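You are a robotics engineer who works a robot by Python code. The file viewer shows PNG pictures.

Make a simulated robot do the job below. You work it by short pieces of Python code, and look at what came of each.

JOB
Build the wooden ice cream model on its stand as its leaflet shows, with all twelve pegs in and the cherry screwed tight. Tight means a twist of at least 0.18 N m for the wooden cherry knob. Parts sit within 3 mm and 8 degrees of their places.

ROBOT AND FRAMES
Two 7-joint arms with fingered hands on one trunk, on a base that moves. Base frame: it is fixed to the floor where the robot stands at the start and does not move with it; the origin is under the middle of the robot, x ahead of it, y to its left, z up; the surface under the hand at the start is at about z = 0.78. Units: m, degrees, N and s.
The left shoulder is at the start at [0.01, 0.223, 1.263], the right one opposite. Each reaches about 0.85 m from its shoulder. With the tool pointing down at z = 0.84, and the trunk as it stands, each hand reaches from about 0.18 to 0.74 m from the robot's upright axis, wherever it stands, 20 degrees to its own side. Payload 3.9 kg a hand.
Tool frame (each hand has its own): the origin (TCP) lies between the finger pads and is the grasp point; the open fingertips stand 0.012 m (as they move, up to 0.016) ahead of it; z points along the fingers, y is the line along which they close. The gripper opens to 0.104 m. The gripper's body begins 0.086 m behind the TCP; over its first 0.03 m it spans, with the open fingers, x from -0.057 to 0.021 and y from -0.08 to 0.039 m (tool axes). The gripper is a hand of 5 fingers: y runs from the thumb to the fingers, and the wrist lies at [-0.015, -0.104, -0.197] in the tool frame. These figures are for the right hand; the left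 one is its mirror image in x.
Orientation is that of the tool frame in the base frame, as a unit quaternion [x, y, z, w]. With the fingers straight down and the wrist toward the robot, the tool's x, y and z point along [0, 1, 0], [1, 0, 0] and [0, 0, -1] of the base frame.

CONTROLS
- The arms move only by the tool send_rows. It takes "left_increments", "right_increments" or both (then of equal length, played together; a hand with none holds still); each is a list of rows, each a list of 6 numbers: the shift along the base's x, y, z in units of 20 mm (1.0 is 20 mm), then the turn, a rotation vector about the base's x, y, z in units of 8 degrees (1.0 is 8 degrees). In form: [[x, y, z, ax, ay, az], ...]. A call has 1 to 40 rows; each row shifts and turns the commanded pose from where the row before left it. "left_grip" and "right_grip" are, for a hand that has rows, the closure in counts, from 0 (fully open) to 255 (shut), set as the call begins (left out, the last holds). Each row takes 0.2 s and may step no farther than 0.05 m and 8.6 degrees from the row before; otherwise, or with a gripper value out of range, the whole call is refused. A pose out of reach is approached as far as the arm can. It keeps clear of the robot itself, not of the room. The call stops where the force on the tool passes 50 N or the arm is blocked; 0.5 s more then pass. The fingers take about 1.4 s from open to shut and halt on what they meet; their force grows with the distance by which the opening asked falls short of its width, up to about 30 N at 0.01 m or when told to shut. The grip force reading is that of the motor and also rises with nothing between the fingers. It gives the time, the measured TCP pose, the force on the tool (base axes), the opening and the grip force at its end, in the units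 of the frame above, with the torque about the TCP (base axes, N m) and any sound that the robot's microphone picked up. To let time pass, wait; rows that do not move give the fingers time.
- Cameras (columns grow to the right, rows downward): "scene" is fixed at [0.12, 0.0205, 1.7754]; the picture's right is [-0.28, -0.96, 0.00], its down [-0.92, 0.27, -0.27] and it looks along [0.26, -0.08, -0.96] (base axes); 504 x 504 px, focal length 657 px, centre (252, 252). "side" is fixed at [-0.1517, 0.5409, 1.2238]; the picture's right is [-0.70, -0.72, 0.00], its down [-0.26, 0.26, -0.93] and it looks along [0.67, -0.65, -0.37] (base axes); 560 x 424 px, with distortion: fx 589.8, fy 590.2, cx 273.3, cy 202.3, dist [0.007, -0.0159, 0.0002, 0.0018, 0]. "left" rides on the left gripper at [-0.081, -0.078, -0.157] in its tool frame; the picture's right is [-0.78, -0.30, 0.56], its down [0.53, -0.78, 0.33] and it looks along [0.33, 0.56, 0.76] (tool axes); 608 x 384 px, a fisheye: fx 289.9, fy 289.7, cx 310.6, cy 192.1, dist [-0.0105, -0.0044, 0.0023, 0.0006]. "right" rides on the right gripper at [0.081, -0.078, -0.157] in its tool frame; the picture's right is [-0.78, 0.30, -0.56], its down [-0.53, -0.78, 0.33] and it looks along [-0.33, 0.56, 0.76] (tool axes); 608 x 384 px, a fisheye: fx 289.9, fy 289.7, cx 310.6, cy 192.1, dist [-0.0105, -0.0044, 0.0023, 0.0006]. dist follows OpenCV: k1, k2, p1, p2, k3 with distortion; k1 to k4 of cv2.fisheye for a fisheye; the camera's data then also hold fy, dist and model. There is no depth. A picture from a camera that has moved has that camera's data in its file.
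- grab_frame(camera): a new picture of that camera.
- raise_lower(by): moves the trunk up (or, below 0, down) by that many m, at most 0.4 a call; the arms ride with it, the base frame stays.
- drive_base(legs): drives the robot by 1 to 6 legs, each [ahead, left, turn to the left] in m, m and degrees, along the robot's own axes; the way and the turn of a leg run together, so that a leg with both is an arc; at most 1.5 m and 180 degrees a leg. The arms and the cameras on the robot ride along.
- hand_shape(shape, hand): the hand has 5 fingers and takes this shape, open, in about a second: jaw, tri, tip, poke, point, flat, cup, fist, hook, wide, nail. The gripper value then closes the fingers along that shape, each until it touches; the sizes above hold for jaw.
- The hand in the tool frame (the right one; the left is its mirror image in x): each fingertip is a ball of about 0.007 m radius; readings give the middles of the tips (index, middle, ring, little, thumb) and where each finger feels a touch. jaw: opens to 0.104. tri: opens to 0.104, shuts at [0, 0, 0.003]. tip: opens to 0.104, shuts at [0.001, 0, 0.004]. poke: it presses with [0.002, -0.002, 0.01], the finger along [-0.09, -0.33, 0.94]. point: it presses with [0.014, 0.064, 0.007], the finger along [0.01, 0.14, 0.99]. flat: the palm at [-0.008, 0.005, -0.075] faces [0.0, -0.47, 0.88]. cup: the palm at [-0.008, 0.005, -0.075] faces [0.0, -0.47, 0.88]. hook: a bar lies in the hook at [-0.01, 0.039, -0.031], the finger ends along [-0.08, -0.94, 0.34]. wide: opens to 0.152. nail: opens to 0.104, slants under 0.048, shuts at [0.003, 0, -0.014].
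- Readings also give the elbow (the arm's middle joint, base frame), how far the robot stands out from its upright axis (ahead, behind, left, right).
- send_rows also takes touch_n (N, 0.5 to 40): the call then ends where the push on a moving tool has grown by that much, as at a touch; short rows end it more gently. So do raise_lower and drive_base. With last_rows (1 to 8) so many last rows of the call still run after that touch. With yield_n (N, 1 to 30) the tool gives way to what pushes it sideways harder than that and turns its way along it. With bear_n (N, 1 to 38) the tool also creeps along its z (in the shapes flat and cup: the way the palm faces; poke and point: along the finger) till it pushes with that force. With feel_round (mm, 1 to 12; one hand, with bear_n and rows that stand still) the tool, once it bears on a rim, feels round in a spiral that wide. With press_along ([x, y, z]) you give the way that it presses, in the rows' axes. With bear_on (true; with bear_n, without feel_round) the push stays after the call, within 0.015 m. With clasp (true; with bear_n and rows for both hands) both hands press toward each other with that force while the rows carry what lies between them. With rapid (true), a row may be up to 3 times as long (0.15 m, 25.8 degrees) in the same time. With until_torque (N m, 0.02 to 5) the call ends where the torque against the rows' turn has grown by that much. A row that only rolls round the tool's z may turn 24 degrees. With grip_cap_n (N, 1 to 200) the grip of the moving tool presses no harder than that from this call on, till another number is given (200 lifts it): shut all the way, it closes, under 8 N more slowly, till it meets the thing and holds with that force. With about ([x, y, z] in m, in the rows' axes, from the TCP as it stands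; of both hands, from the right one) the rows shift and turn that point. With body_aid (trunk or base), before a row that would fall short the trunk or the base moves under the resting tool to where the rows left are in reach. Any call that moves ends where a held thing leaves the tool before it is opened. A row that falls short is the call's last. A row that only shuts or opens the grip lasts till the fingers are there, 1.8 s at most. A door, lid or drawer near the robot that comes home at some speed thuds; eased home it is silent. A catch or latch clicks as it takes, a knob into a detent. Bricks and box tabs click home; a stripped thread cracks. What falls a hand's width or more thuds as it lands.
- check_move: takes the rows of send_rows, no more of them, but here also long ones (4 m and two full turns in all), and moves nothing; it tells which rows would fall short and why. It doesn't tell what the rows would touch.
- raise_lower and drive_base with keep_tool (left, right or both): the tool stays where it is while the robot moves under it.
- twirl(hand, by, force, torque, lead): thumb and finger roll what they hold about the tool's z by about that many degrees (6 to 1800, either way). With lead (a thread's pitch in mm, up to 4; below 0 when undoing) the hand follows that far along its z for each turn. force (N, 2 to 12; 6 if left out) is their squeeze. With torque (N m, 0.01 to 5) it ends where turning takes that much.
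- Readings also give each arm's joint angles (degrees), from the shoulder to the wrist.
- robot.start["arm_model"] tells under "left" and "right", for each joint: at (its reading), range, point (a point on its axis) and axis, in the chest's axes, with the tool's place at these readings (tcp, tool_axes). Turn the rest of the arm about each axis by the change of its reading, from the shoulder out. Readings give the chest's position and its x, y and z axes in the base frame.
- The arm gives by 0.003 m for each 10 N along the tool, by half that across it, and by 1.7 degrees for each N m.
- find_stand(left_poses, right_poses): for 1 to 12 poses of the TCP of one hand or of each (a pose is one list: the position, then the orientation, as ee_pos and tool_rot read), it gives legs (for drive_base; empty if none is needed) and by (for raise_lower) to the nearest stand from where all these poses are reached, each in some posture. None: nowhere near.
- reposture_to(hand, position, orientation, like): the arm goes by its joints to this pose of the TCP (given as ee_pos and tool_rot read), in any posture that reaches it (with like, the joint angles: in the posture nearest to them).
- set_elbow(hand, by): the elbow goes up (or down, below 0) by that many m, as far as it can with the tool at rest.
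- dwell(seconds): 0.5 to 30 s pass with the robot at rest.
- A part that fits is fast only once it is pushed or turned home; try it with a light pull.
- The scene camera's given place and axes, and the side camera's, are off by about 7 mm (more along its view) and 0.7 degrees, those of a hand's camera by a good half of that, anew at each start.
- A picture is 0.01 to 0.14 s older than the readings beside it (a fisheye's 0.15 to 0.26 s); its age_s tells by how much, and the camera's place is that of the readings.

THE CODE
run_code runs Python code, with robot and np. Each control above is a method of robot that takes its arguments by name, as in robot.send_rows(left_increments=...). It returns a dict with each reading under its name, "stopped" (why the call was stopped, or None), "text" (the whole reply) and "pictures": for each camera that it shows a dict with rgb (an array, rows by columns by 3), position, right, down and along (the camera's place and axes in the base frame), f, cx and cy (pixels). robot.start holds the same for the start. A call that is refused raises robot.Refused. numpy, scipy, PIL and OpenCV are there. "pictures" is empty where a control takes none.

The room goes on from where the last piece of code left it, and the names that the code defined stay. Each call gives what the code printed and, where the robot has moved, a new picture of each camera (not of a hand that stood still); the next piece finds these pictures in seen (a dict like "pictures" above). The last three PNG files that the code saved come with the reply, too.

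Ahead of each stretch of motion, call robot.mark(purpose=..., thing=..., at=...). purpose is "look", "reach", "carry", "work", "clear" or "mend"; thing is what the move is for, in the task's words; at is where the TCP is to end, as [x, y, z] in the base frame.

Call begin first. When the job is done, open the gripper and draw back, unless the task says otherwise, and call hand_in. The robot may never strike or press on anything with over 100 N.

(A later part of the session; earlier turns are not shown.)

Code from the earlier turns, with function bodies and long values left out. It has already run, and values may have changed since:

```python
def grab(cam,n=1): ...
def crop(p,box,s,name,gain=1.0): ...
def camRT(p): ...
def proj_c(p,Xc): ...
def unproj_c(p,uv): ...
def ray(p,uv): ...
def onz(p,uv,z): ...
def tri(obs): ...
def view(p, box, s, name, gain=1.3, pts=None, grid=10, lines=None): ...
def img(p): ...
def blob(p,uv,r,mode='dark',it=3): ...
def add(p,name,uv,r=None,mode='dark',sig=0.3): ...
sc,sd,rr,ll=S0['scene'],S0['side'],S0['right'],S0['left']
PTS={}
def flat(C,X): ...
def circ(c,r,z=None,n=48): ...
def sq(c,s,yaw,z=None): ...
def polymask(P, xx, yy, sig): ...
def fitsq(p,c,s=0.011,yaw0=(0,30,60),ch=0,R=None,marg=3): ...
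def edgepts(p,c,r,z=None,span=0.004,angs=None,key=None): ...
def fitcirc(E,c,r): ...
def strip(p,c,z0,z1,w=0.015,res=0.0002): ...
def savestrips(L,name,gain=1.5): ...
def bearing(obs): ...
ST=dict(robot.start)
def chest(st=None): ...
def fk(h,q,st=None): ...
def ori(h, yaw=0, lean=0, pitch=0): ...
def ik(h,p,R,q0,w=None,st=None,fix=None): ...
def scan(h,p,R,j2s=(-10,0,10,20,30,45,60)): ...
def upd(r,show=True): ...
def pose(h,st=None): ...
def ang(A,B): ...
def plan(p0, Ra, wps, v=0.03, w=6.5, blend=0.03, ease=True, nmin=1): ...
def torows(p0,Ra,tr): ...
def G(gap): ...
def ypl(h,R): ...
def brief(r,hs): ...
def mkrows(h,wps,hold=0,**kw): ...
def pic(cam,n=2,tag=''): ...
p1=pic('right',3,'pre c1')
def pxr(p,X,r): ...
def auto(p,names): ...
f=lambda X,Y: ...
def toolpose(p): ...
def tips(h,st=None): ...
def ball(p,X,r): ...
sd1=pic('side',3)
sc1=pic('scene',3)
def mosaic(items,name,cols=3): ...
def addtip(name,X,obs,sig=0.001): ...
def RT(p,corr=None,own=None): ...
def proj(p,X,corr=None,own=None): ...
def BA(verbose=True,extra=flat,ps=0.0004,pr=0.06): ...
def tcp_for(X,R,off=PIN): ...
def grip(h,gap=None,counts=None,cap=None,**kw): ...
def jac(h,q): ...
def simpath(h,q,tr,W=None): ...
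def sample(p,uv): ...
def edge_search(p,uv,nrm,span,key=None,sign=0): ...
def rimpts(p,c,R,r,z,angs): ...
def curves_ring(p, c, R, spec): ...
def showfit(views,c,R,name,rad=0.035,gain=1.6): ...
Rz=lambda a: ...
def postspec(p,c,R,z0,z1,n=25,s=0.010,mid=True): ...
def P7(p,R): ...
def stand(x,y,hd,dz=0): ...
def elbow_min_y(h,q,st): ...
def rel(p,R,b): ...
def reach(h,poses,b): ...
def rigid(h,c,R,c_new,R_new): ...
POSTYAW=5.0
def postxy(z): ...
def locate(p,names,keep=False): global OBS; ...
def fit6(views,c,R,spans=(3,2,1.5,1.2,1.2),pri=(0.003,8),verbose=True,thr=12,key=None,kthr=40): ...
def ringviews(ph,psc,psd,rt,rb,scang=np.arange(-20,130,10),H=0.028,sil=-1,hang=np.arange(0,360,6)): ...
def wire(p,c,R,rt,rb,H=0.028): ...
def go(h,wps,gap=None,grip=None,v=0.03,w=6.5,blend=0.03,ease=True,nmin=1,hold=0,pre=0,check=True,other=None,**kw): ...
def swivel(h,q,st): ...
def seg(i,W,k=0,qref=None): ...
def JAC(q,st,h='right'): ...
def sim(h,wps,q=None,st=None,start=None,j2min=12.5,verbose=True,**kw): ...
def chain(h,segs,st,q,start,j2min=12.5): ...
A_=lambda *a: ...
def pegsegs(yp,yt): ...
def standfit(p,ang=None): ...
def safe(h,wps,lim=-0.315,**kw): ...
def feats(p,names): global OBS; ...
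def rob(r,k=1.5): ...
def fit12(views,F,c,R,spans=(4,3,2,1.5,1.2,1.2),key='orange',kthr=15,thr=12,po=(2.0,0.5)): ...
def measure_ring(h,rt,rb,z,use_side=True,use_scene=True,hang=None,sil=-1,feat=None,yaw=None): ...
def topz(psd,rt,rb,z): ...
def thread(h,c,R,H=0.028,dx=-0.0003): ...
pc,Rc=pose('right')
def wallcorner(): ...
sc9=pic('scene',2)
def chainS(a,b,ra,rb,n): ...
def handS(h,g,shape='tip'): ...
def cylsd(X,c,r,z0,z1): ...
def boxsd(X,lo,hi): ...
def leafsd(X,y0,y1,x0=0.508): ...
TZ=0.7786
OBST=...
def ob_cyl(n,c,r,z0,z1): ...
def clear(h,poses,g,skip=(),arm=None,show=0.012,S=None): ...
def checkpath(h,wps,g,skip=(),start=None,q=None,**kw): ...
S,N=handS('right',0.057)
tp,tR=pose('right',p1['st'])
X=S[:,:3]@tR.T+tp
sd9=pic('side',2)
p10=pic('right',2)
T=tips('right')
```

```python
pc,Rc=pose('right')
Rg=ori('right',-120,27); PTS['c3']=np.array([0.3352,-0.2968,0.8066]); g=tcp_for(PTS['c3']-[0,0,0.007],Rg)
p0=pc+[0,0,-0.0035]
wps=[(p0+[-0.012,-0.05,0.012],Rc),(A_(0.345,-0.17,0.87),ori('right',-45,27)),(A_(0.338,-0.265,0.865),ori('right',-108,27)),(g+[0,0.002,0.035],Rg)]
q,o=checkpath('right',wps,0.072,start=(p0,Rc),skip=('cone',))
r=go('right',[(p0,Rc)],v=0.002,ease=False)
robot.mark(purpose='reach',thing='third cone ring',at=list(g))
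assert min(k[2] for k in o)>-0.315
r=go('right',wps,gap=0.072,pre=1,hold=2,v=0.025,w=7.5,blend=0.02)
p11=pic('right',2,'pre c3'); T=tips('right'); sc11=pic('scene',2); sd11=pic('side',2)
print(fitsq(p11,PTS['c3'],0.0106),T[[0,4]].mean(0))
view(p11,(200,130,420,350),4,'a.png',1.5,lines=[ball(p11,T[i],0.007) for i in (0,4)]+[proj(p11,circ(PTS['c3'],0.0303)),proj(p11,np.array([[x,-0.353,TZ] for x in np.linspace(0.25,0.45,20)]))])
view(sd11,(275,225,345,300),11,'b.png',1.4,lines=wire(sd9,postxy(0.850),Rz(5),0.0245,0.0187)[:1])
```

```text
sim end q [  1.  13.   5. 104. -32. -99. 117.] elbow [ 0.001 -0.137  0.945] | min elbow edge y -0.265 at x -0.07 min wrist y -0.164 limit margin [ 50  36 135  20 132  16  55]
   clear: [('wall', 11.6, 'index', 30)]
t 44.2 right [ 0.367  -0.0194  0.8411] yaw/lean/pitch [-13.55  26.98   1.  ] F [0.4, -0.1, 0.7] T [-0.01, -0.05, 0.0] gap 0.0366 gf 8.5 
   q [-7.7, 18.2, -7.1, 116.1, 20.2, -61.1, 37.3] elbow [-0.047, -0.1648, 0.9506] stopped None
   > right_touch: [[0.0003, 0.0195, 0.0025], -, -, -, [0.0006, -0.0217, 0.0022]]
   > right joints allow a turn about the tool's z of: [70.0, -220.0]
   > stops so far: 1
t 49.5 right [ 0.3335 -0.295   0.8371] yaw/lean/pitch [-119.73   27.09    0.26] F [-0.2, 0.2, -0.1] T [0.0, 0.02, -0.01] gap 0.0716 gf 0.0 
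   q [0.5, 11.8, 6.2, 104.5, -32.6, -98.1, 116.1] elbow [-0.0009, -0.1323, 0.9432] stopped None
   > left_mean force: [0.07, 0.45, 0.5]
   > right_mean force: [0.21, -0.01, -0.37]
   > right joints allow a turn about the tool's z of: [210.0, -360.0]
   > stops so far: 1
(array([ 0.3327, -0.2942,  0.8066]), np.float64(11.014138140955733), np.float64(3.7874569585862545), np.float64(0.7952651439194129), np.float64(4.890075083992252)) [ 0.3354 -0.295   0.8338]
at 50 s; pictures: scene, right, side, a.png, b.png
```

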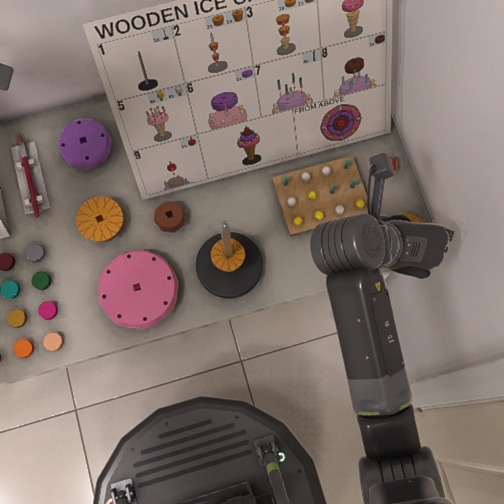

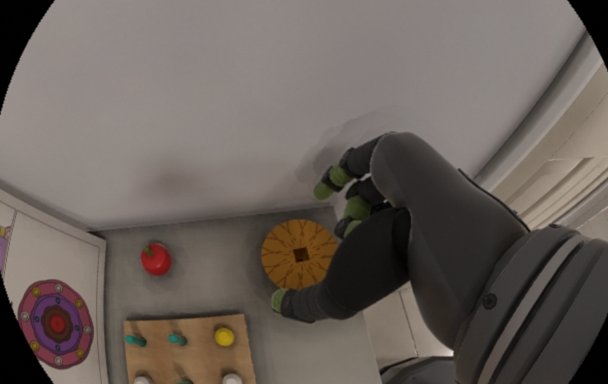

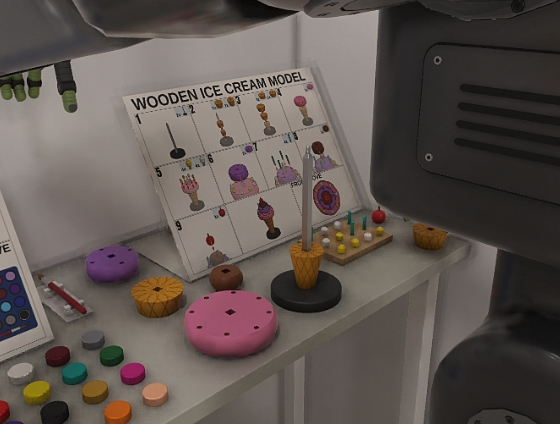

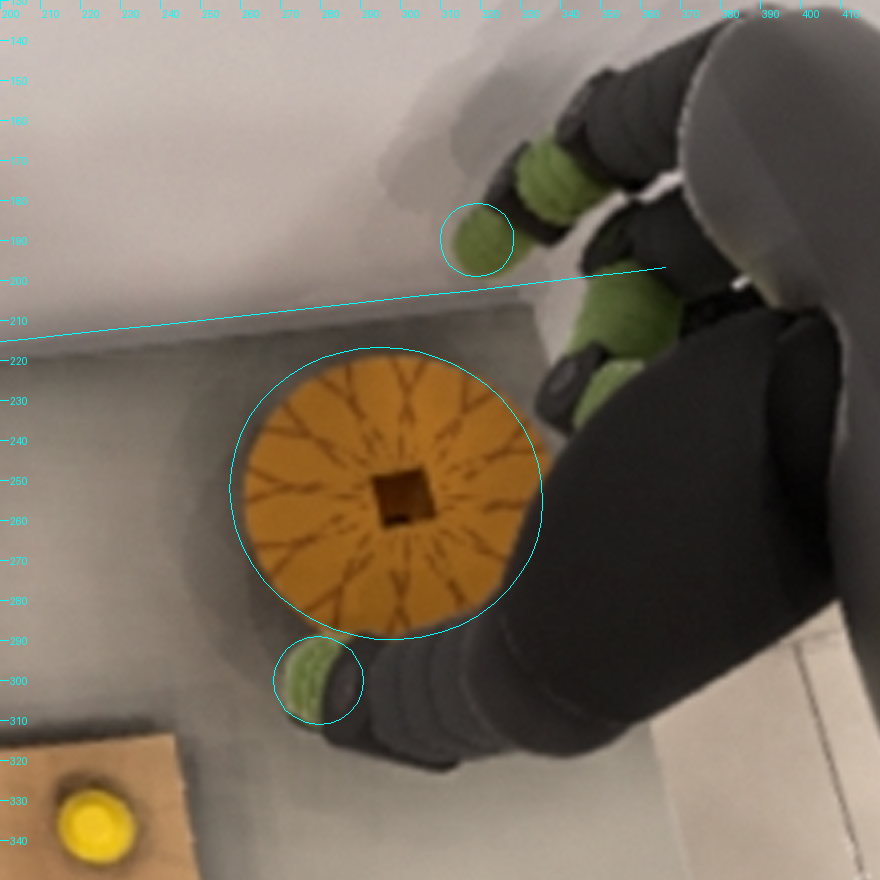

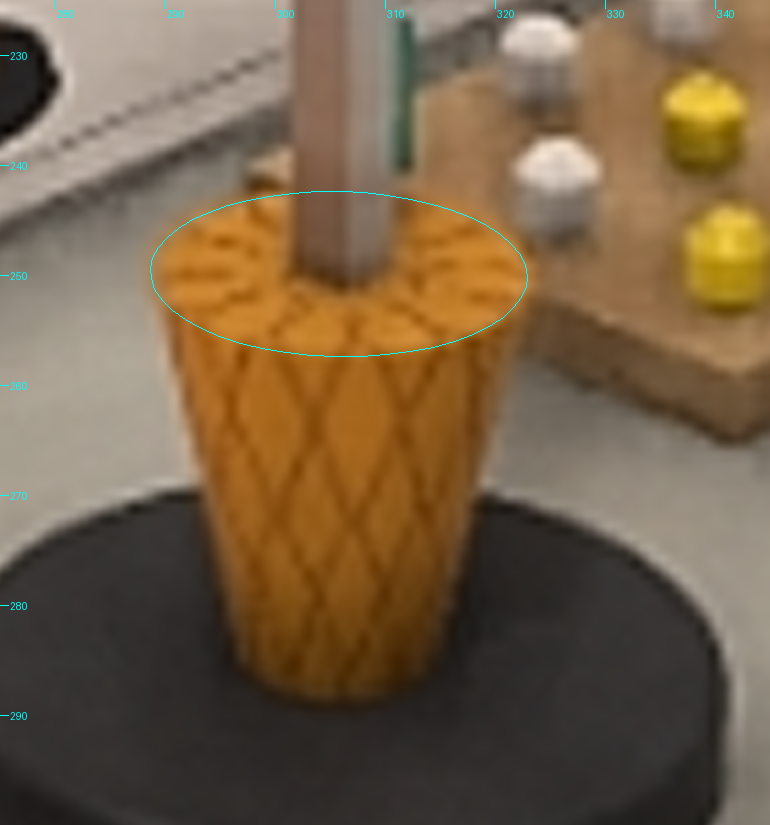

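```python
pc,Rc=pose('right')
d=np.array([-0.002,0.0008,0])
r=go('right',[(pc+d+[0,0,-0.012],Rc),(pc+d+[0,0,-0.0342],Rc)],v=0.012,blend=0.005,hold=2)
p12=pic('right',2,'at c3'); T=tips('right'); print(fitsq(p12,PTS['c3'],0.0106),T[[0,4]].mean(0))
view(p12,(200,130,420,350),4,'b.png',1.5,lines=[ball(p12,T[i],0.007) for i in (0,4)])
r=grip('right',counts=255,cap=8)
p13=pic('right',2,'c3 held')
HANG3=np.concatenate([np.arange(-55,150,5),np.arange(195,215,5)])
V=ringviews(p13,None,None,0.0303,0.0245,hang=HANG3-90); c,R=fit6(V,fitsq(p13,PTS['c3'],0.0106)[0],Rz(1),key='orange',kthr=15); print(fitsq(p13,c,0.0106)); showfit(V,c,R,'a.png',rad=0.045)
view(p11,(100,200,280,384),5,'c.png',1.6,pts=proj(p11,np.array([PTS[n] for n in ['y4','g2','g4','ch','w2','w4','bB','bC','g3']])))
```

```text
t 51.0 right [ 0.3325 -0.295   0.8043] yaw/lean/pitch [-119.52   26.99    0.18] F [-0.1, -0.1, 0.2] T [0.01, 0.01, 0.01] gap 0.0716 gf 0.1 
   q [-0.7, 11.4, 5.4, 99.6, -32.8, -93.4, 120.1] elbow [-0.0089, -0.1296, 0.9433] stopped None
   > left_mean force: [-0.11, 0.01, -0.1]
   > right_mean force: [-0.03, -0.02, -0.24]
   > right joints allow a turn about the tool's z of: [200.0, -360.0]
   > stops so far: 1
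(array([ 0.3332, -0.2944,  0.8066]), np.float64(10.875409167906971), np.float64(2.913536198623234), np.float64(0.7621790753377002), np.float64(3.605456192372312)) [ 0.3344 -0.295   0.801 ]
t 52.5 right [ 0.3325 -0.2951  0.8043] yaw/lean/pitch [-119.47   26.93    0.39] F [-1.0, -0.6, 0.1] T [-0.01, 0.0, -0.05] gap 0.0519 gf 7.6 
   q [-0.7, 11.4, 5.4, 99.6, -32.8, -93.4, 120.1] elbow [-0.0089, -0.1296, 0.9433] stopped None
   > left_mean force: [-0.1, -0.23, 0.04]
   > right_mean force: [-0.16, -0.17, 0.08]
   > right_touch: [[0.0006, 0.0282, 0.0046], -, -, -, [-0.0005, -0.0287, 0.0022]]
   > right joints allow a turn about the tool's z of: [200.0, -360.0]
   > stops so far: 1
   tips [[0.0015, 0.0323, 0.0043], [-0.0094, -0.0041, -0.0514], [-0.0251, -0.0078, -0.0591], [-0.0357, -0.0082, -0.0656], [0.0001, -0.0347, 0.002]]
c [ 0.3335 -0.2942  0.8079] yaw,tiltY,tiltX [ 1.89 -0.14  0.05] sd [0.05 0.18 0.42 0.36 0.39 1.71] med res 0.37 n 63
(array([ 0.3334, -0.2942,  0.8079]), np.float64(10.760846211737023), np.float64(3.4022929302954097), np.float64(0.7936131310595144), np.float64(3.4483014171706556))
at 53 s; pictures: scene, right, side, b.png, a.png, c.png
```

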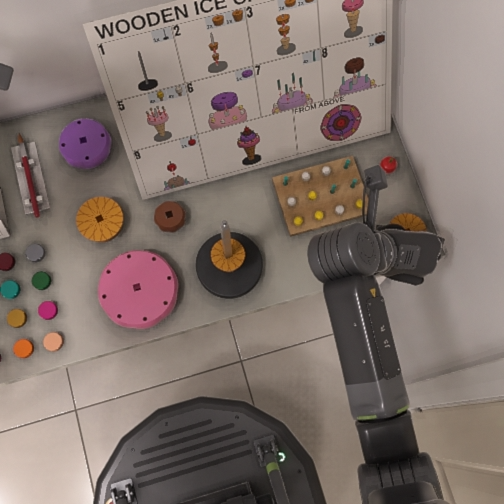

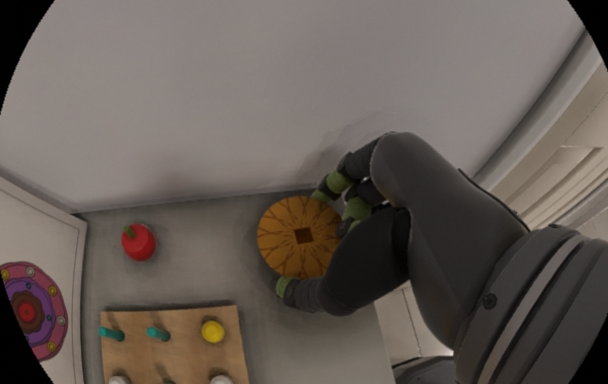

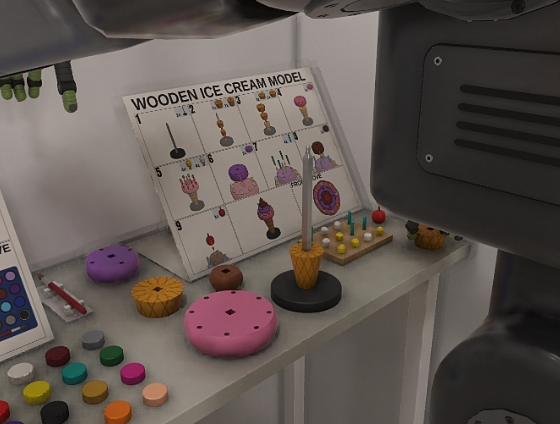

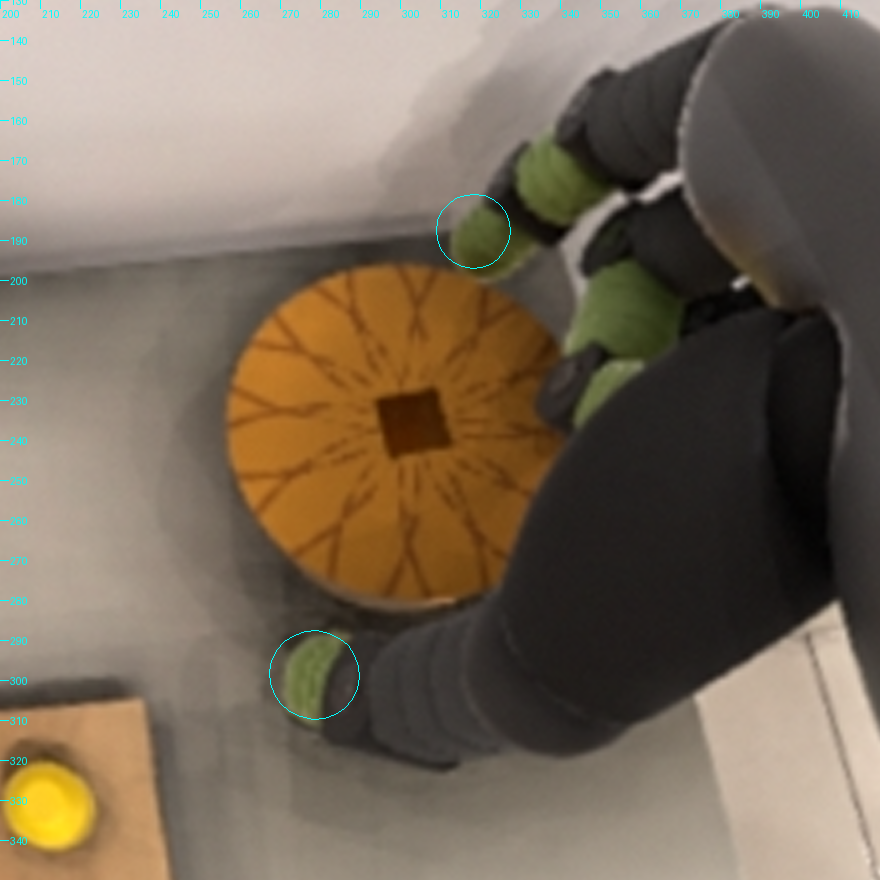

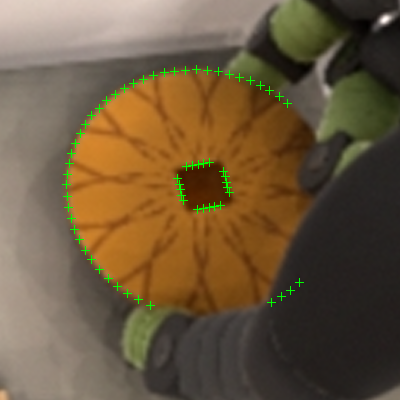

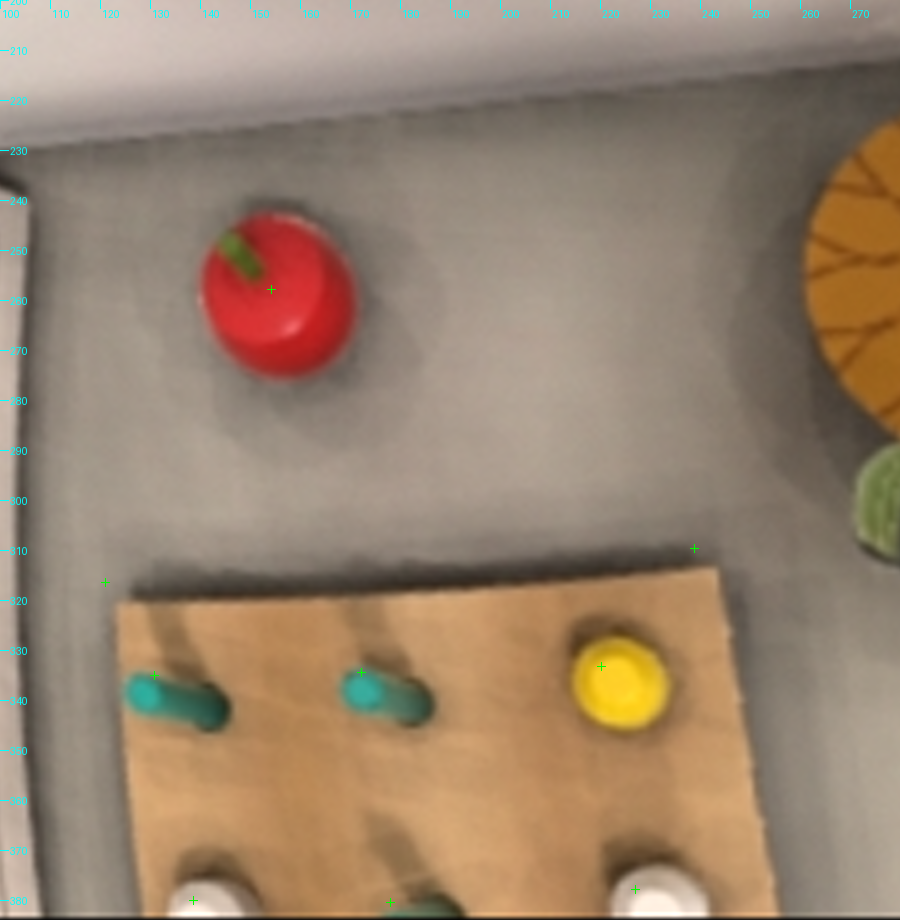

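```python
del OBST['c3']
cR=(c,Rz(0.5)@R)
tgt=rigid('right',*cR,postxy(1.041),Rz(POSTYAW+90)); pc,Rc=pose('right')
wps=[(pc+[0.002,0.012,0.05],Rc),(A_(0.35,-0.19,0.96),ori('right',-70,27)),(A_(0.364,-0.085,tgt[0][2]+0.006),tgt[1]),tgt]
q,o=checkpath('right',wps,0.056); assert min(k[2] for k in o)>-0.315
robot.mark(purpose='carry',thing='third cone ring',at=[0.368,-0.019,0.873])
r=go('right',wps,v=0.03,w=7.5,blend=0.02,hold=2)
c,R,yw=measure_ring('right',0.0303,0.0245,1.041,hang=HANG3-10)
```

```text
sim end q [  17.   27.  -14.  139.   19. -102.   68.] elbow [ 0.08  -0.21   0.988] | min elbow edge y -0.318 at x 0.03 min wrist y -0.153 limit margin [ 61  36 133   5 132  13  52]
   clear: ('wall', 17)
Traceback (most recent call last):
  File "code52", line 6, in <module>
    q,o=checkpath('right',wps,0.056); assert min(k[2] for k in o)>-0.315
                                             ^^^^^^^^^^^^^^^^^^^^^^^^^^^
AssertionError
at 53 s; pictures: none, as the robot has not moved
```

```python
for mid in ([(A_(0.36,-0.2,0.97),ori('right',-110,27)),(A_(0.375,-0.1,1.045),ori('right',-70,27))],[(A_(0.37,-0.17,0.93),ori('right',-100,27)),(A_(0.38,-0.08,1.045),ori('right',-55,27))],[(A_(0.37,-0.2,0.9),ori('right',-75,27)),(A_(0.385,-0.085,1.045),ori('right',-35,27))]):
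    wps=[(pc+[0.002,0.012,0.05],Rc)]+mid+[tgt]
    q,o=checkpath('right',wps,0.056); q,o=checkpath('right',[(tgt[0]-[0,0,0.163],tgt[1]),(tgt[0]+[-0.03,-0.07,-0.15],tgt[1])],0.06,start=tgt,q=q,skip=('post','cone'))
```

```text
sim end q [  15.   18.   -9.  139.   14. -105.   59.] elbow [ 0.075 -0.165  0.967] | min elbow edge y -0.234 at x 0.08 min wrist y -0.153 limit margin [ 65  36 133   4 128  -6  52]
   clear: ('wall', 17)
sim end q [-15.  28.  -1. 128.  17. -65.  55.] elbow [-0.08  -0.219  0.979] | min elbow edge y -0.291 at x -0.08 min wrist y -0.135 limit margin [ 51  41 135   5 147  11 114]
   clear: ('wall', 74)
sim end q [  15.   20.  -10.  139.   15. -104.   60.] elbow [ 0.076 -0.174  0.97 ] | min elbow edge y -0.243 at x 0.08 min wrist y -0.153 limit margin [ 65  36 133   5 131   1  52]
   clear: ('wall', 17)
sim end q [-15.  30.  -2. 128.  17. -65.  57.] elbow [-0.079 -0.228  0.984] | min elbow edge y -0.301 at x -0.08 min wrist y -0.135 limit margin [ 51  43 134   5 147  12 112]
   clear: ('wall', 65)
sim end q [  17.   27.  -14.  139.   19. -102.   68.] elbow [ 0.08  -0.211  0.988] | min elbow edge y -0.305 at x 0.05 min wrist y -0.153 limit margin [ 61  36 133   5 132  13  52]
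   clear: ('wall', 17)
sim end q [-14.  39.  -8. 128.  16. -62.  67.] elbow [-0.068 -0.267  1.009] | min elbow edge y -0.341 at x -0.07 min wrist y -0.135 limit margin [ 52  50 129   5 145  14 104]
   clear: ('wall', 26)
at 53 s; pictures: none, as the robot has not moved
```

```python
wps=[(pc+[0.002,0.012,0.05],Rc),(A_(0.37,-0.17,0.92),ori('right',-95,27)),(A_(0.382,-0.08,1.043),ori('right',-46,27)),tgt]
q,o=checkpath('right',wps,0.056); assert min(k[2] for k in o)>-0.30
robot.mark(purpose='carry',thing='third cone ring',at=[0.368,-0.019,0.873])
r=go('right',wps,v=0.03,w=7.5,blend=0.02,hold=2)
c,R,yw=measure_ring('right',0.0303,0.0245,1.041,hang=HANG3-10)
```

```text
sim end q [  15.   20.  -10.  139.   15. -104.   61.] elbow [ 0.076 -0.176  0.971] | min elbow edge y -0.247 at x 0.08 min wrist y -0.153 limit margin [ 65  36 136   5 132   6  52]
   clear: ('wall', 17)
t 56.5 right [ 0.3663 -0.0203  1.037 ] yaw/lean/pitch [-27.19  27.03  -0.11] F [-0.4, 0.1, 0.1] T [0.01, 0.02, 0.04] gap 0.0516 gf 8.2 
   q [14.0, 18.9, -9.7, 139.9, 13.7, -104.5, 59.3] elbow [0.0679, -0.1677, 0.9685] stopped None
   > left_mean force: [-0.31, 0.19, 0.15]
   > right_mean force: [0.06, 0.14, 0.1]
   > right_touch: [[0.0003, 0.0283, 0.0039], -, -, -, [0.0003, -0.0289, 0.0013]]
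   > right joints allow a turn about the tool's z of: [10.0, -260.0]
   > stops so far: 1
own [-0.1 -0.6  0.5] [ 0.03  0.06 -0.  ] {'pk': 0.0, 'pk0': 0.1, 'pk1': 0.2, 'pk2': 0.1, 'pk3': 0.1, 'pk4': 0.1, 'pk5': 0.0, 'pk6': 0.1, 'pk7': 0.2, 'pu': 0.0, 'pu0': 0.0, 'pu1': 0.1, 'pu2': 0.1, 'c4': 0.2, 'br': 0.2}
c [ 0.3685 -0.0173  1.0402] yaw,tiltY,tiltX [ 4.22  0.32 -0.92] sd [0.16 0.15 0.11 0.23 0.21 1.04] own [-0.41 -1.31 -0.15 -0.01  0.13 -0.08] n [61, 12, 39] med 0.31
   feat err {'pk': 0.0, 'pk0': 0.1, 'pk1': 0.2, 'pk2': 0.0, 'pk3': 0.2, 'pk4': 0.1, 'pk5': 0.1, 'pk6': 0.1, 'pk7': 0.2, 'pu': 0.1, 'pu0': 0.1, 'pu1': 0.1, 'pu2': 0.1, 'c4': 0.2, 'br': 0.2}
square yaw 6.57 offset mm [0.44 1.94 0.  ] [0.49 1.86 0.  ]
at 57 s; pictures: scene, right, side, a.png
```

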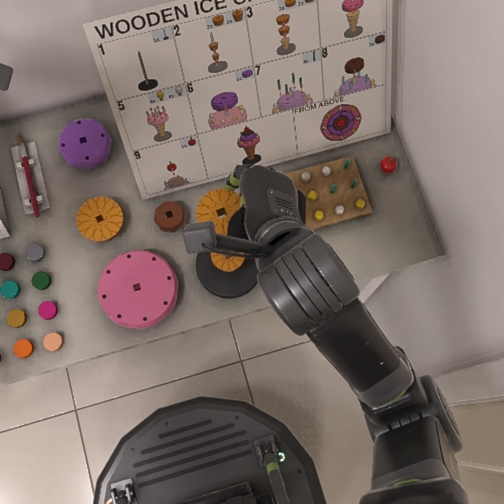

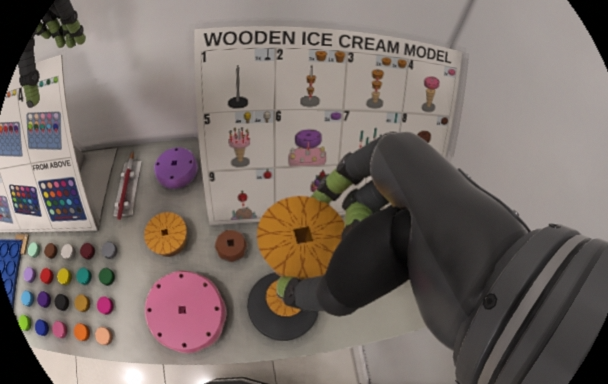

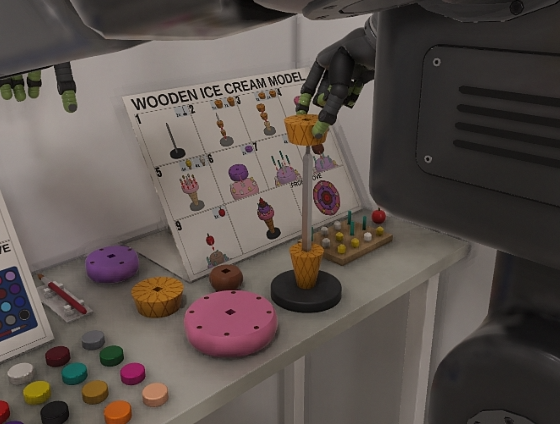

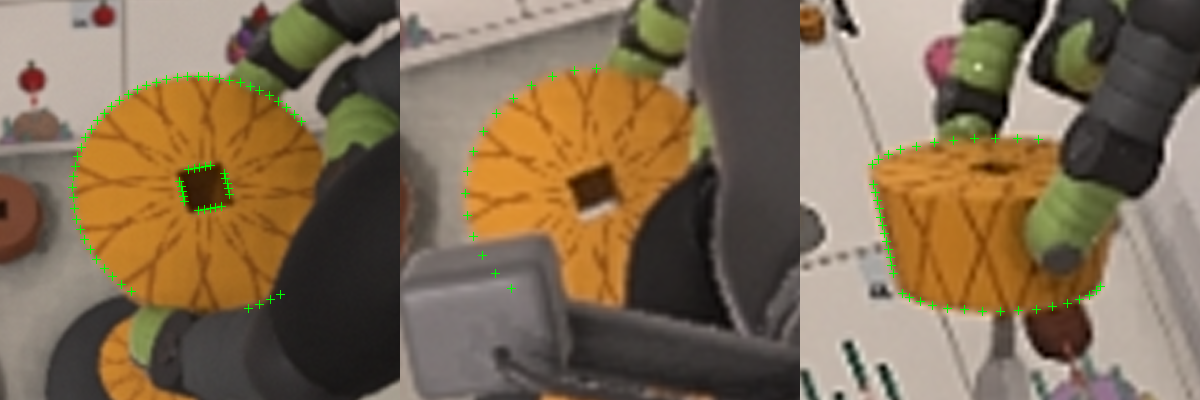

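```python
r=thread('right',c,Rz(1.0)@R)
assert r['stopped'] is None and np.linalg.norm(r['right_ft_force'])<4
pc,Rc=pose('right')
r=go('right',[(pc+[-0.0001,0.0007,-0.1075],Rc)],v=0.011,hold=1)
sd12=pic('side',2)
view(sd12,(275,205,345,300),9,'a.png',1.4,lines=wire(sd12,postxy(0.878),Rz(5),0.0303,0.0245)[:1])
```

```text
t 59.4 right [ 0.3681 -0.0217  0.98  ] yaw/lean/pitch [-27.72  27.72   0.02] F [-1.3, 0.3, -0.1] T [-0.01, -0.04, -0.03] gap 0.0508 gf 8.2 
   q [3.8, 19.1, -9.9, 136.2, 10.1, -91.0, 58.8] elbow [0.0173, -0.1684, 0.9541] stopped None
   > right_touch: [[0.001, 0.0267, 0.0037], -, -, -, [-0.0002, -0.0298, 0.0026]]
   > right joints allow a turn about the tool's z of: [30.0, -260.0]
   > stops so far: 1
t 62.2 right [ 0.3673 -0.0195  0.8754] yaw/lean/pitch [-27.72  27.72   0.02] F [-1.6, -1.4, 1.0] T [-0.01, -0.02, 0.02] gap 0.0508 gf 8.2 
   q [-7.5, 18.6, -12.2, 123.7, 4.2, -68.0, 58.9] elbow [-0.0458, -0.1633, 0.9484] stopped None
   > right_touch: [[-0.0006, 0.0276, 0.0032], -, -, -, [-0.0006, -0.0306, 0.002]]
   > right joints allow a turn about the tool's z of: [60.0, -60.0]
   > stops so far: 1
at 62 s; pictures: scene, right, side, a.png
```

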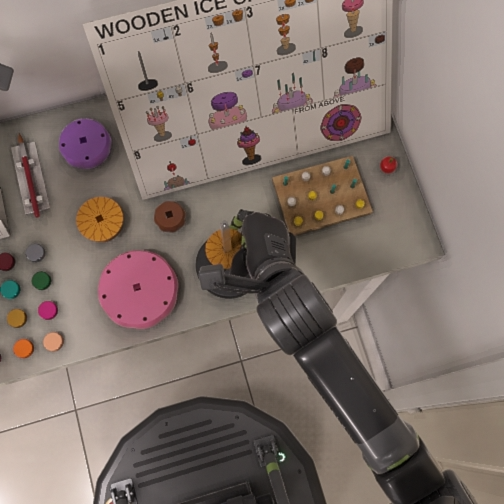

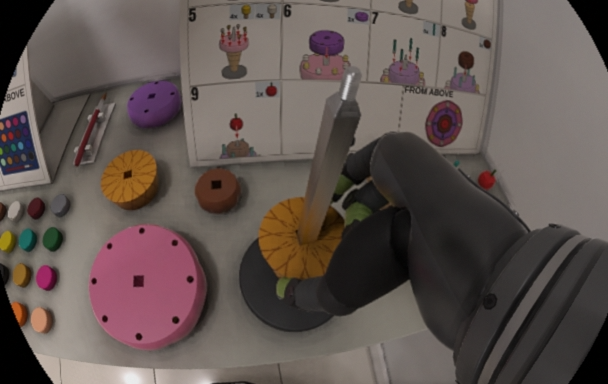

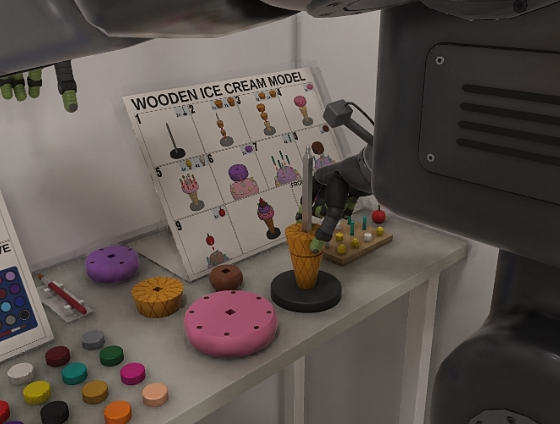

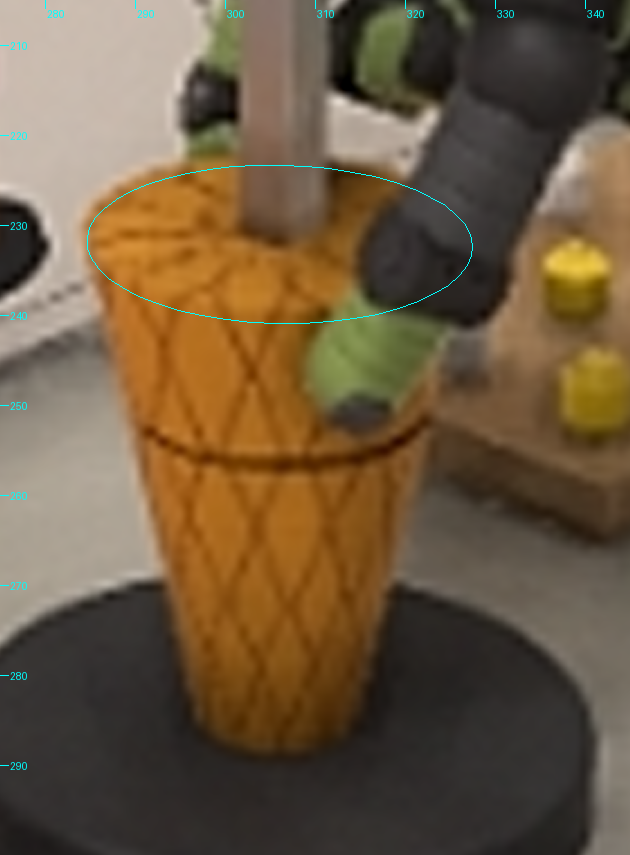

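```python
pc,Rc=pose('right'); ob_cyl('cone',(0.368,-0.019),0.0303,TZ,0.878)
p0=pc+[-0.0003,0,-0.0015]; park=(A_(0.425,-0.215,0.885),ori('right',-30,12))
wps=[(p0+[-0.022,-0.045,0.012],Rc),(A_(0.39,-0.15,0.90),ori('right',-35,18)),park]
q,o=checkpath('right',wps,0.074,start=(p0,Rc)); assert min(k[2] for k in o)>-0.31
rows=torows(pc,Rc,[(p0,Rc),(p0,Rc),(p0,Rc)]+plan(p0,Rc,wps,v=0.025,blend=0.02))+[[0.]*6]*2
robot.mark(purpose='clear',thing='third cone ring',at=list(park[0]))
r=upd(robot.send_rows(right_increments=rows,right_grip=G(0.074)),False); brief(r,['right'])
sd13=pic('side',2); pB=pic('right',3,'board')
view(sd13,(275,205,345,300),9,'a.png',1.4,lines=wire(sd13,postxy(0.878),Rz(5),0.0303,0.0245)[:1])
```

```text
sim end q [  5.  36.  -2. 107.  21. -72.  46.] elbow [ 0.016 -0.26   1.003] | min elbow edge y -0.334 at x 0.02 min wrist y -0.211 limit margin [ 55  42 135  17 143  39 113]
   clear: [('cone', 6.2, 'itip', 0)]
Traceback (most recent call last):
  File "code56", line 5, in <module>
    q,o=checkpath('right',wps,0.074,start=(p0,Rc)); assert min(k[2] for k in o)>-0.31
                                                           ^^^^^^^^^^^^^^^^^^^^^^^^^^
AssertionError
at 62 s; pictures: none, as the robot has not moved
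```

```python
for yw,ln,P_ in [(-45,12,(0.425,-0.19,0.885)),(-60,12,(0.425,-0.2,0.885)),(-60,20,(0.44,-0.2,0.885)),(-75,12,(0.43,-0.22,0.885))]:
    park=(A_(*P_),ori('right',yw,ln))
    wps=[(p0+[-0.022,-0.045,0.012],Rc),(A_(0.385,-0.14,0.90),ori('right',yw*0.9,20)),park]
    q,o=checkpath('right',wps,0.074,start=(p0,Rc))
    S,N=handS('right',0.074); X=S[:,:3]@park[1].T+park[0]; print('   dist to post axis',np.min(np.hypot(X[:,0]-0.368,X[:,1]+0.019)-S[:,3]))
```

```text
sim end q [  7.  27.  -4. 110.   4. -83.  59.] elbow [ 0.031 -0.213  0.977] | min elbow edge y -0.285 at x 0.03 min wrist y -0.155 limit margin [ 55  42 135  17 154  32 111]
   clear: [('cone', 6.2, 'itip', 0)]
   dist to post axis 0.058776000371845986
sim end q [  9.  20.  -3. 108.  -8. -90.  67.] elbow [ 0.045 -0.176  0.964] | min elbow edge y -0.262 at x -0.06 min wrist y -0.137 limit margin [ 55  41 135  17 155  25 104]
   clear: [('cone', 6.2, 'itip', 0)]
   dist to post axis 0.0703549896484886
sim end q [  7.  19.   0. 108.  -5. -81.  69.] elbow [ 0.034 -0.174  0.96 ] | min elbow edge y -0.262 at x -0.06 min wrist y -0.150 limit margin [ 55  41 135  17 155  30 103]
   clear: [('cone', 6.2, 'itip', 0)]
   dist to post axis 0.0830694230601266
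sim end q [ 13.  15.  -1. 103. -18. -95.  74.] elbow [ 0.069 -0.151  0.962] | min elbow edge y -0.258 at x -0.06 min wrist y -0.133 limit margin [ 55  36 135  16 146  20  96]
   clear: [('cone', 6.2, 'itip', 0)]
   dist to post axis 0.060445622268101094
at 62 s; pictures: none, as the robot has not moved
```

```python
park=(A_(0.44,-0.22,0.885),ori('right',-60,22))
wps=[(p0+[-0.022,-0.045,0.012],Rc),(A_(0.385,-0.14,0.90),ori('right',-55,22)),park]
q,o=checkpath('right',wps,0.074,start=(p0,Rc)); assert min(k[2] for k in o)>-0.30
rows=torows(pc,Rc,[(p0,Rc),(p0,Rc),(p0,Rc)]+plan(p0,Rc,wps,v=0.025,blend=0.02))+[[0.]*6]*2
robot.mark(purpose='clear',thing='third cone ring',at=list(park[0]))
r=upd(robot.send_rows(right_increments=rows,right_grip=G(0.074)),False); brief(r,['right'])
sd13=pic('side',2); pB=pic('right',3,'board')
view(sd13,(275,205,345,300),9,'a.png',1.4,lines=wire(sd13,postxy(0.878),Rz(5),0.0303,0.0245)[:1])
view(pB,(100,150,400,384),4,'b.png',1.5,pts=proj(pB,np.array([PTS[n] for n in ['y1','y2','y3','y4','g1','g2','g3','g4','ch','w1','w2','w3','w4','bA','bB','bC','bD']])))
```

```text
sim end q [  6.  21.   3. 107.  -2. -78.  68.] elbow [ 0.026 -0.183  0.962] | min elbow edge y -0.261 at x -0.06 min wrist y -0.173 limit margin [ 55  41 135  17 155  32 103]
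   clear: [('cone', 6.2, 'itip', 0)]
t 65.8 right [ 0.4405 -0.2201  0.8829] yaw/lean/pitch [-59.55  22.11   0.44] F [-0.6, 0.4, 0.1] T [-0.02, 0.02, 0.01] gap 0.0745 gf 0.0 
   q [5.4, 21.1, 3.6, 107.5, -1.3, -78.1, 68.0] elbow [0.0242, -0.1845, 0.9585] stopped None
   > left_mean force: [0.11, -0.37, -0.07]
   > right_mean force: [-0.12, -0.49, -0.1]
   > right joints allow a turn about the tool's z of: [180.0, -70.0]
   > stops so far: 1
at 66 s; pictures: scene, right, side, a.png, b.png
```

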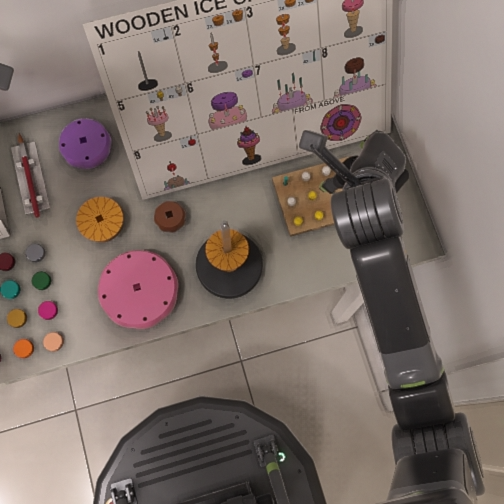

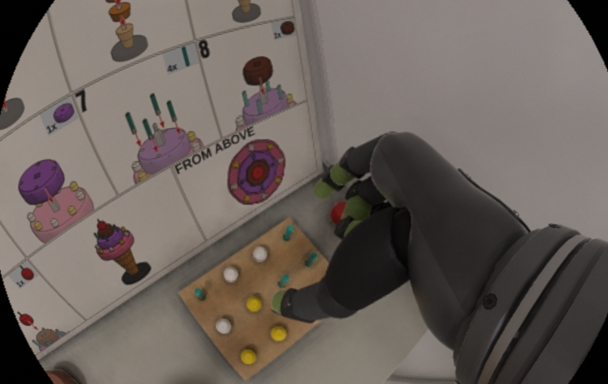

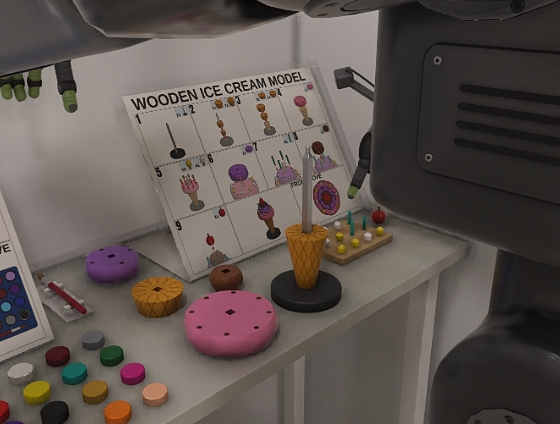

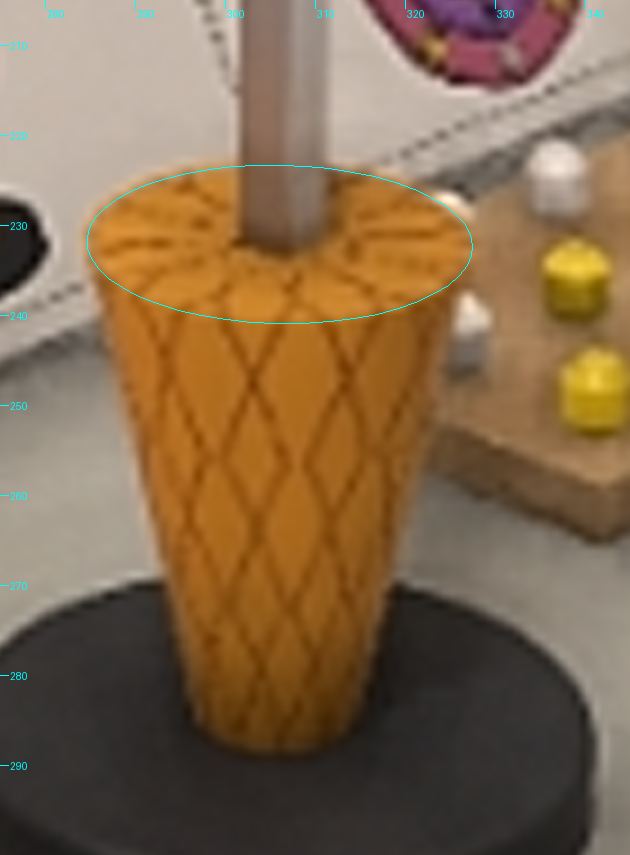

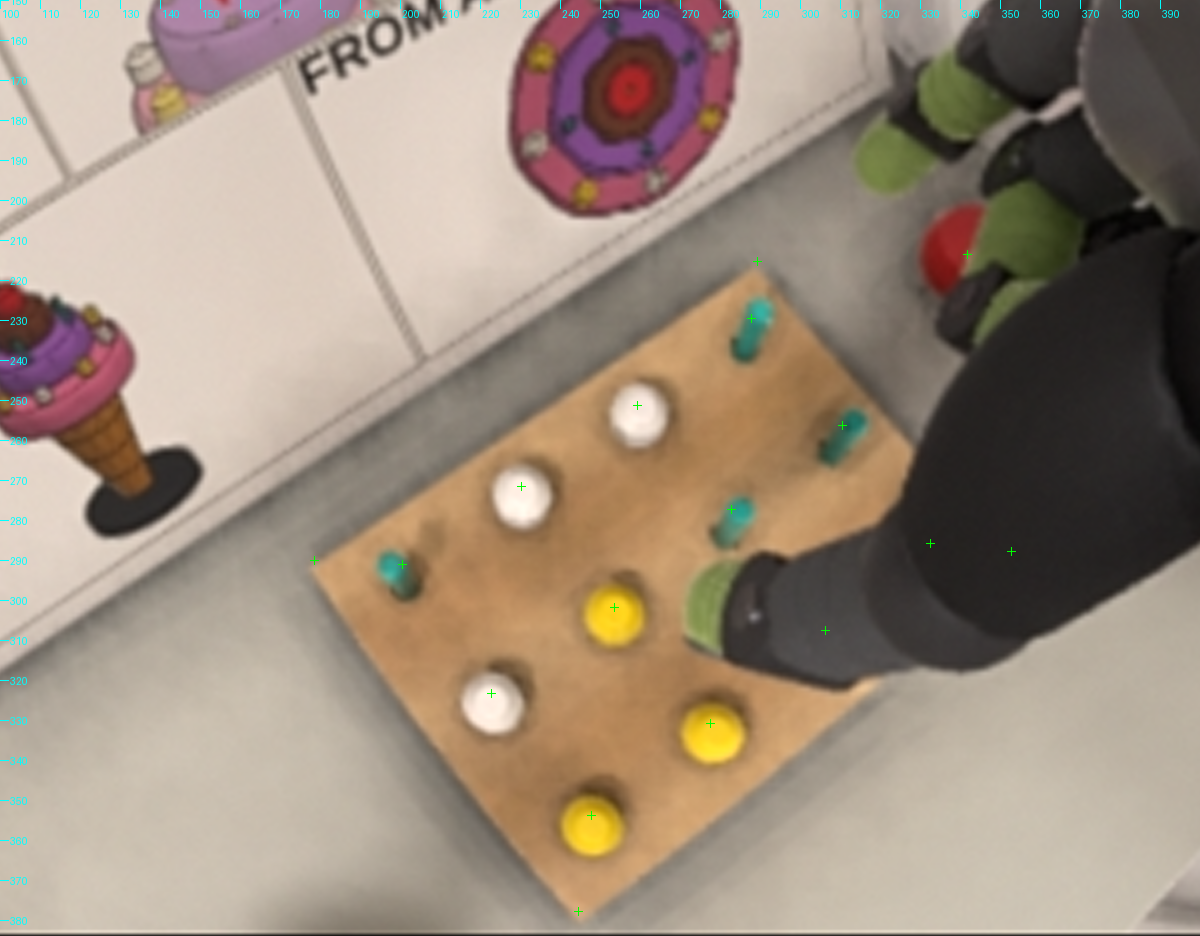

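```python
Lg=ori('left',8,27); g=tcp_for(PTS['c4']-[0,0,0.007],Lg)
wps=[(g+[0.005,0.01,0.12],ori('left',6,20)),(g+[0,0,0.04],Lg)]
q,o=checkpath('left',wps+[(g,Lg)],0.086)
Lp=ori('left',1,27)
q,o=checkpath('left',[(g+[0,0,0.06],Lg),(A_(0.39,0.05,1.045),Lp),(A_(0.368,-0.019,1.04),Lp),(A_(0.368,-0.019,0.9),Lp)],0.07,start=(g,Lg),q=q,skip=('c4',))
robot.mark(purpose='reach',thing='widest cone ring',at=list(g))
r=upd(robot.hand_shape(shape='tip',hand='left'),False)
r=go('left',wps,gap=0.086,v=0.03,hold=2)
pL=pic('left',3,'pre c4'); T=tips('left'); sdL=pic('side',2); scL=pic('scene',2)
print(fitsq(pL,PTS['c4'],0.0106),T[[0,4]].mean(0),ST['left_fingertips'])
view(pL,(220,130,420,350),4,'a.png',1.5,lines=[ball(pL,T[i],0.007) for i in (0,4)]+[proj(pL,circ(PTS['c4'],0.036))])
it=[(p,np.round(proj(p,T[i])[0]),20,1.6,dict(lines=[ball(p,T[i],0.007)],grid=5)) for i in (0,4) for p in (pL,sdL,scL)]; mosaic(it,'b.png')
```

```text
sim end q [ 38.  19. -65.  80.  14. -46.  82.] elbow [0.177 0.472 1.02 ] | min elbow edge y 0.404 at x 0.18 min wrist y 0.239 limit margin [ 97  42  82  50 123  29  90]
   clear: [('pk', 5.8, 'thumb', 32), ('c4', 6.3, 'ttip', 31)]
sim end q [ 43.   3. -76.  95.   8. -73.  94.] elbow [0.204 0.376 1.027] | min elbow edge y 0.294 at x 0.24 min wrist y 0.082 limit margin [104  23  71  33 140  24  78]
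   clear: [('post', 9.4, 'curled', 43)]
t 70.2 left [0.4893 0.1571 0.8447] yaw/lean/pitch [ 8.2  26.98 -0.12] F [-0.3, 0.6, 0.7] T [0.05, 0.01, 0.02] gap 0.0839 gf 0.0 
   q [39.8, 21.2, -63.5, 86.5, 16.7, -52.7, 81.1] elbow [0.1812, 0.4826, 1.0299] stopped None
   > left_mean force: [0.08, 0.23, -0.03]
   > right_mean force: [0.07, 0.18, 0.0]
   > left joints allow a turn about the tool's z of: [120.0, -120.0]
   > stops so far: 1
(array([0.4925, 0.1564, 0.8066]), np.float64(10.987266274824943), np.float64(11.504863992402058), np.float64(0.7273927579825542), np.float64(3.559277942480613)) [0.4892 0.1555 0.8418] [[0.0004, 0.0503, 0.0039], [0.0084, -0.004, -0.0473], [0.0255, -0.0076, -0.0558], [0.0373, -0.0077, -0.0622], [-0.0005, -0.0509, 0.0027]]
at 70 s; pictures: scene, left, side, a.png, b.png
```

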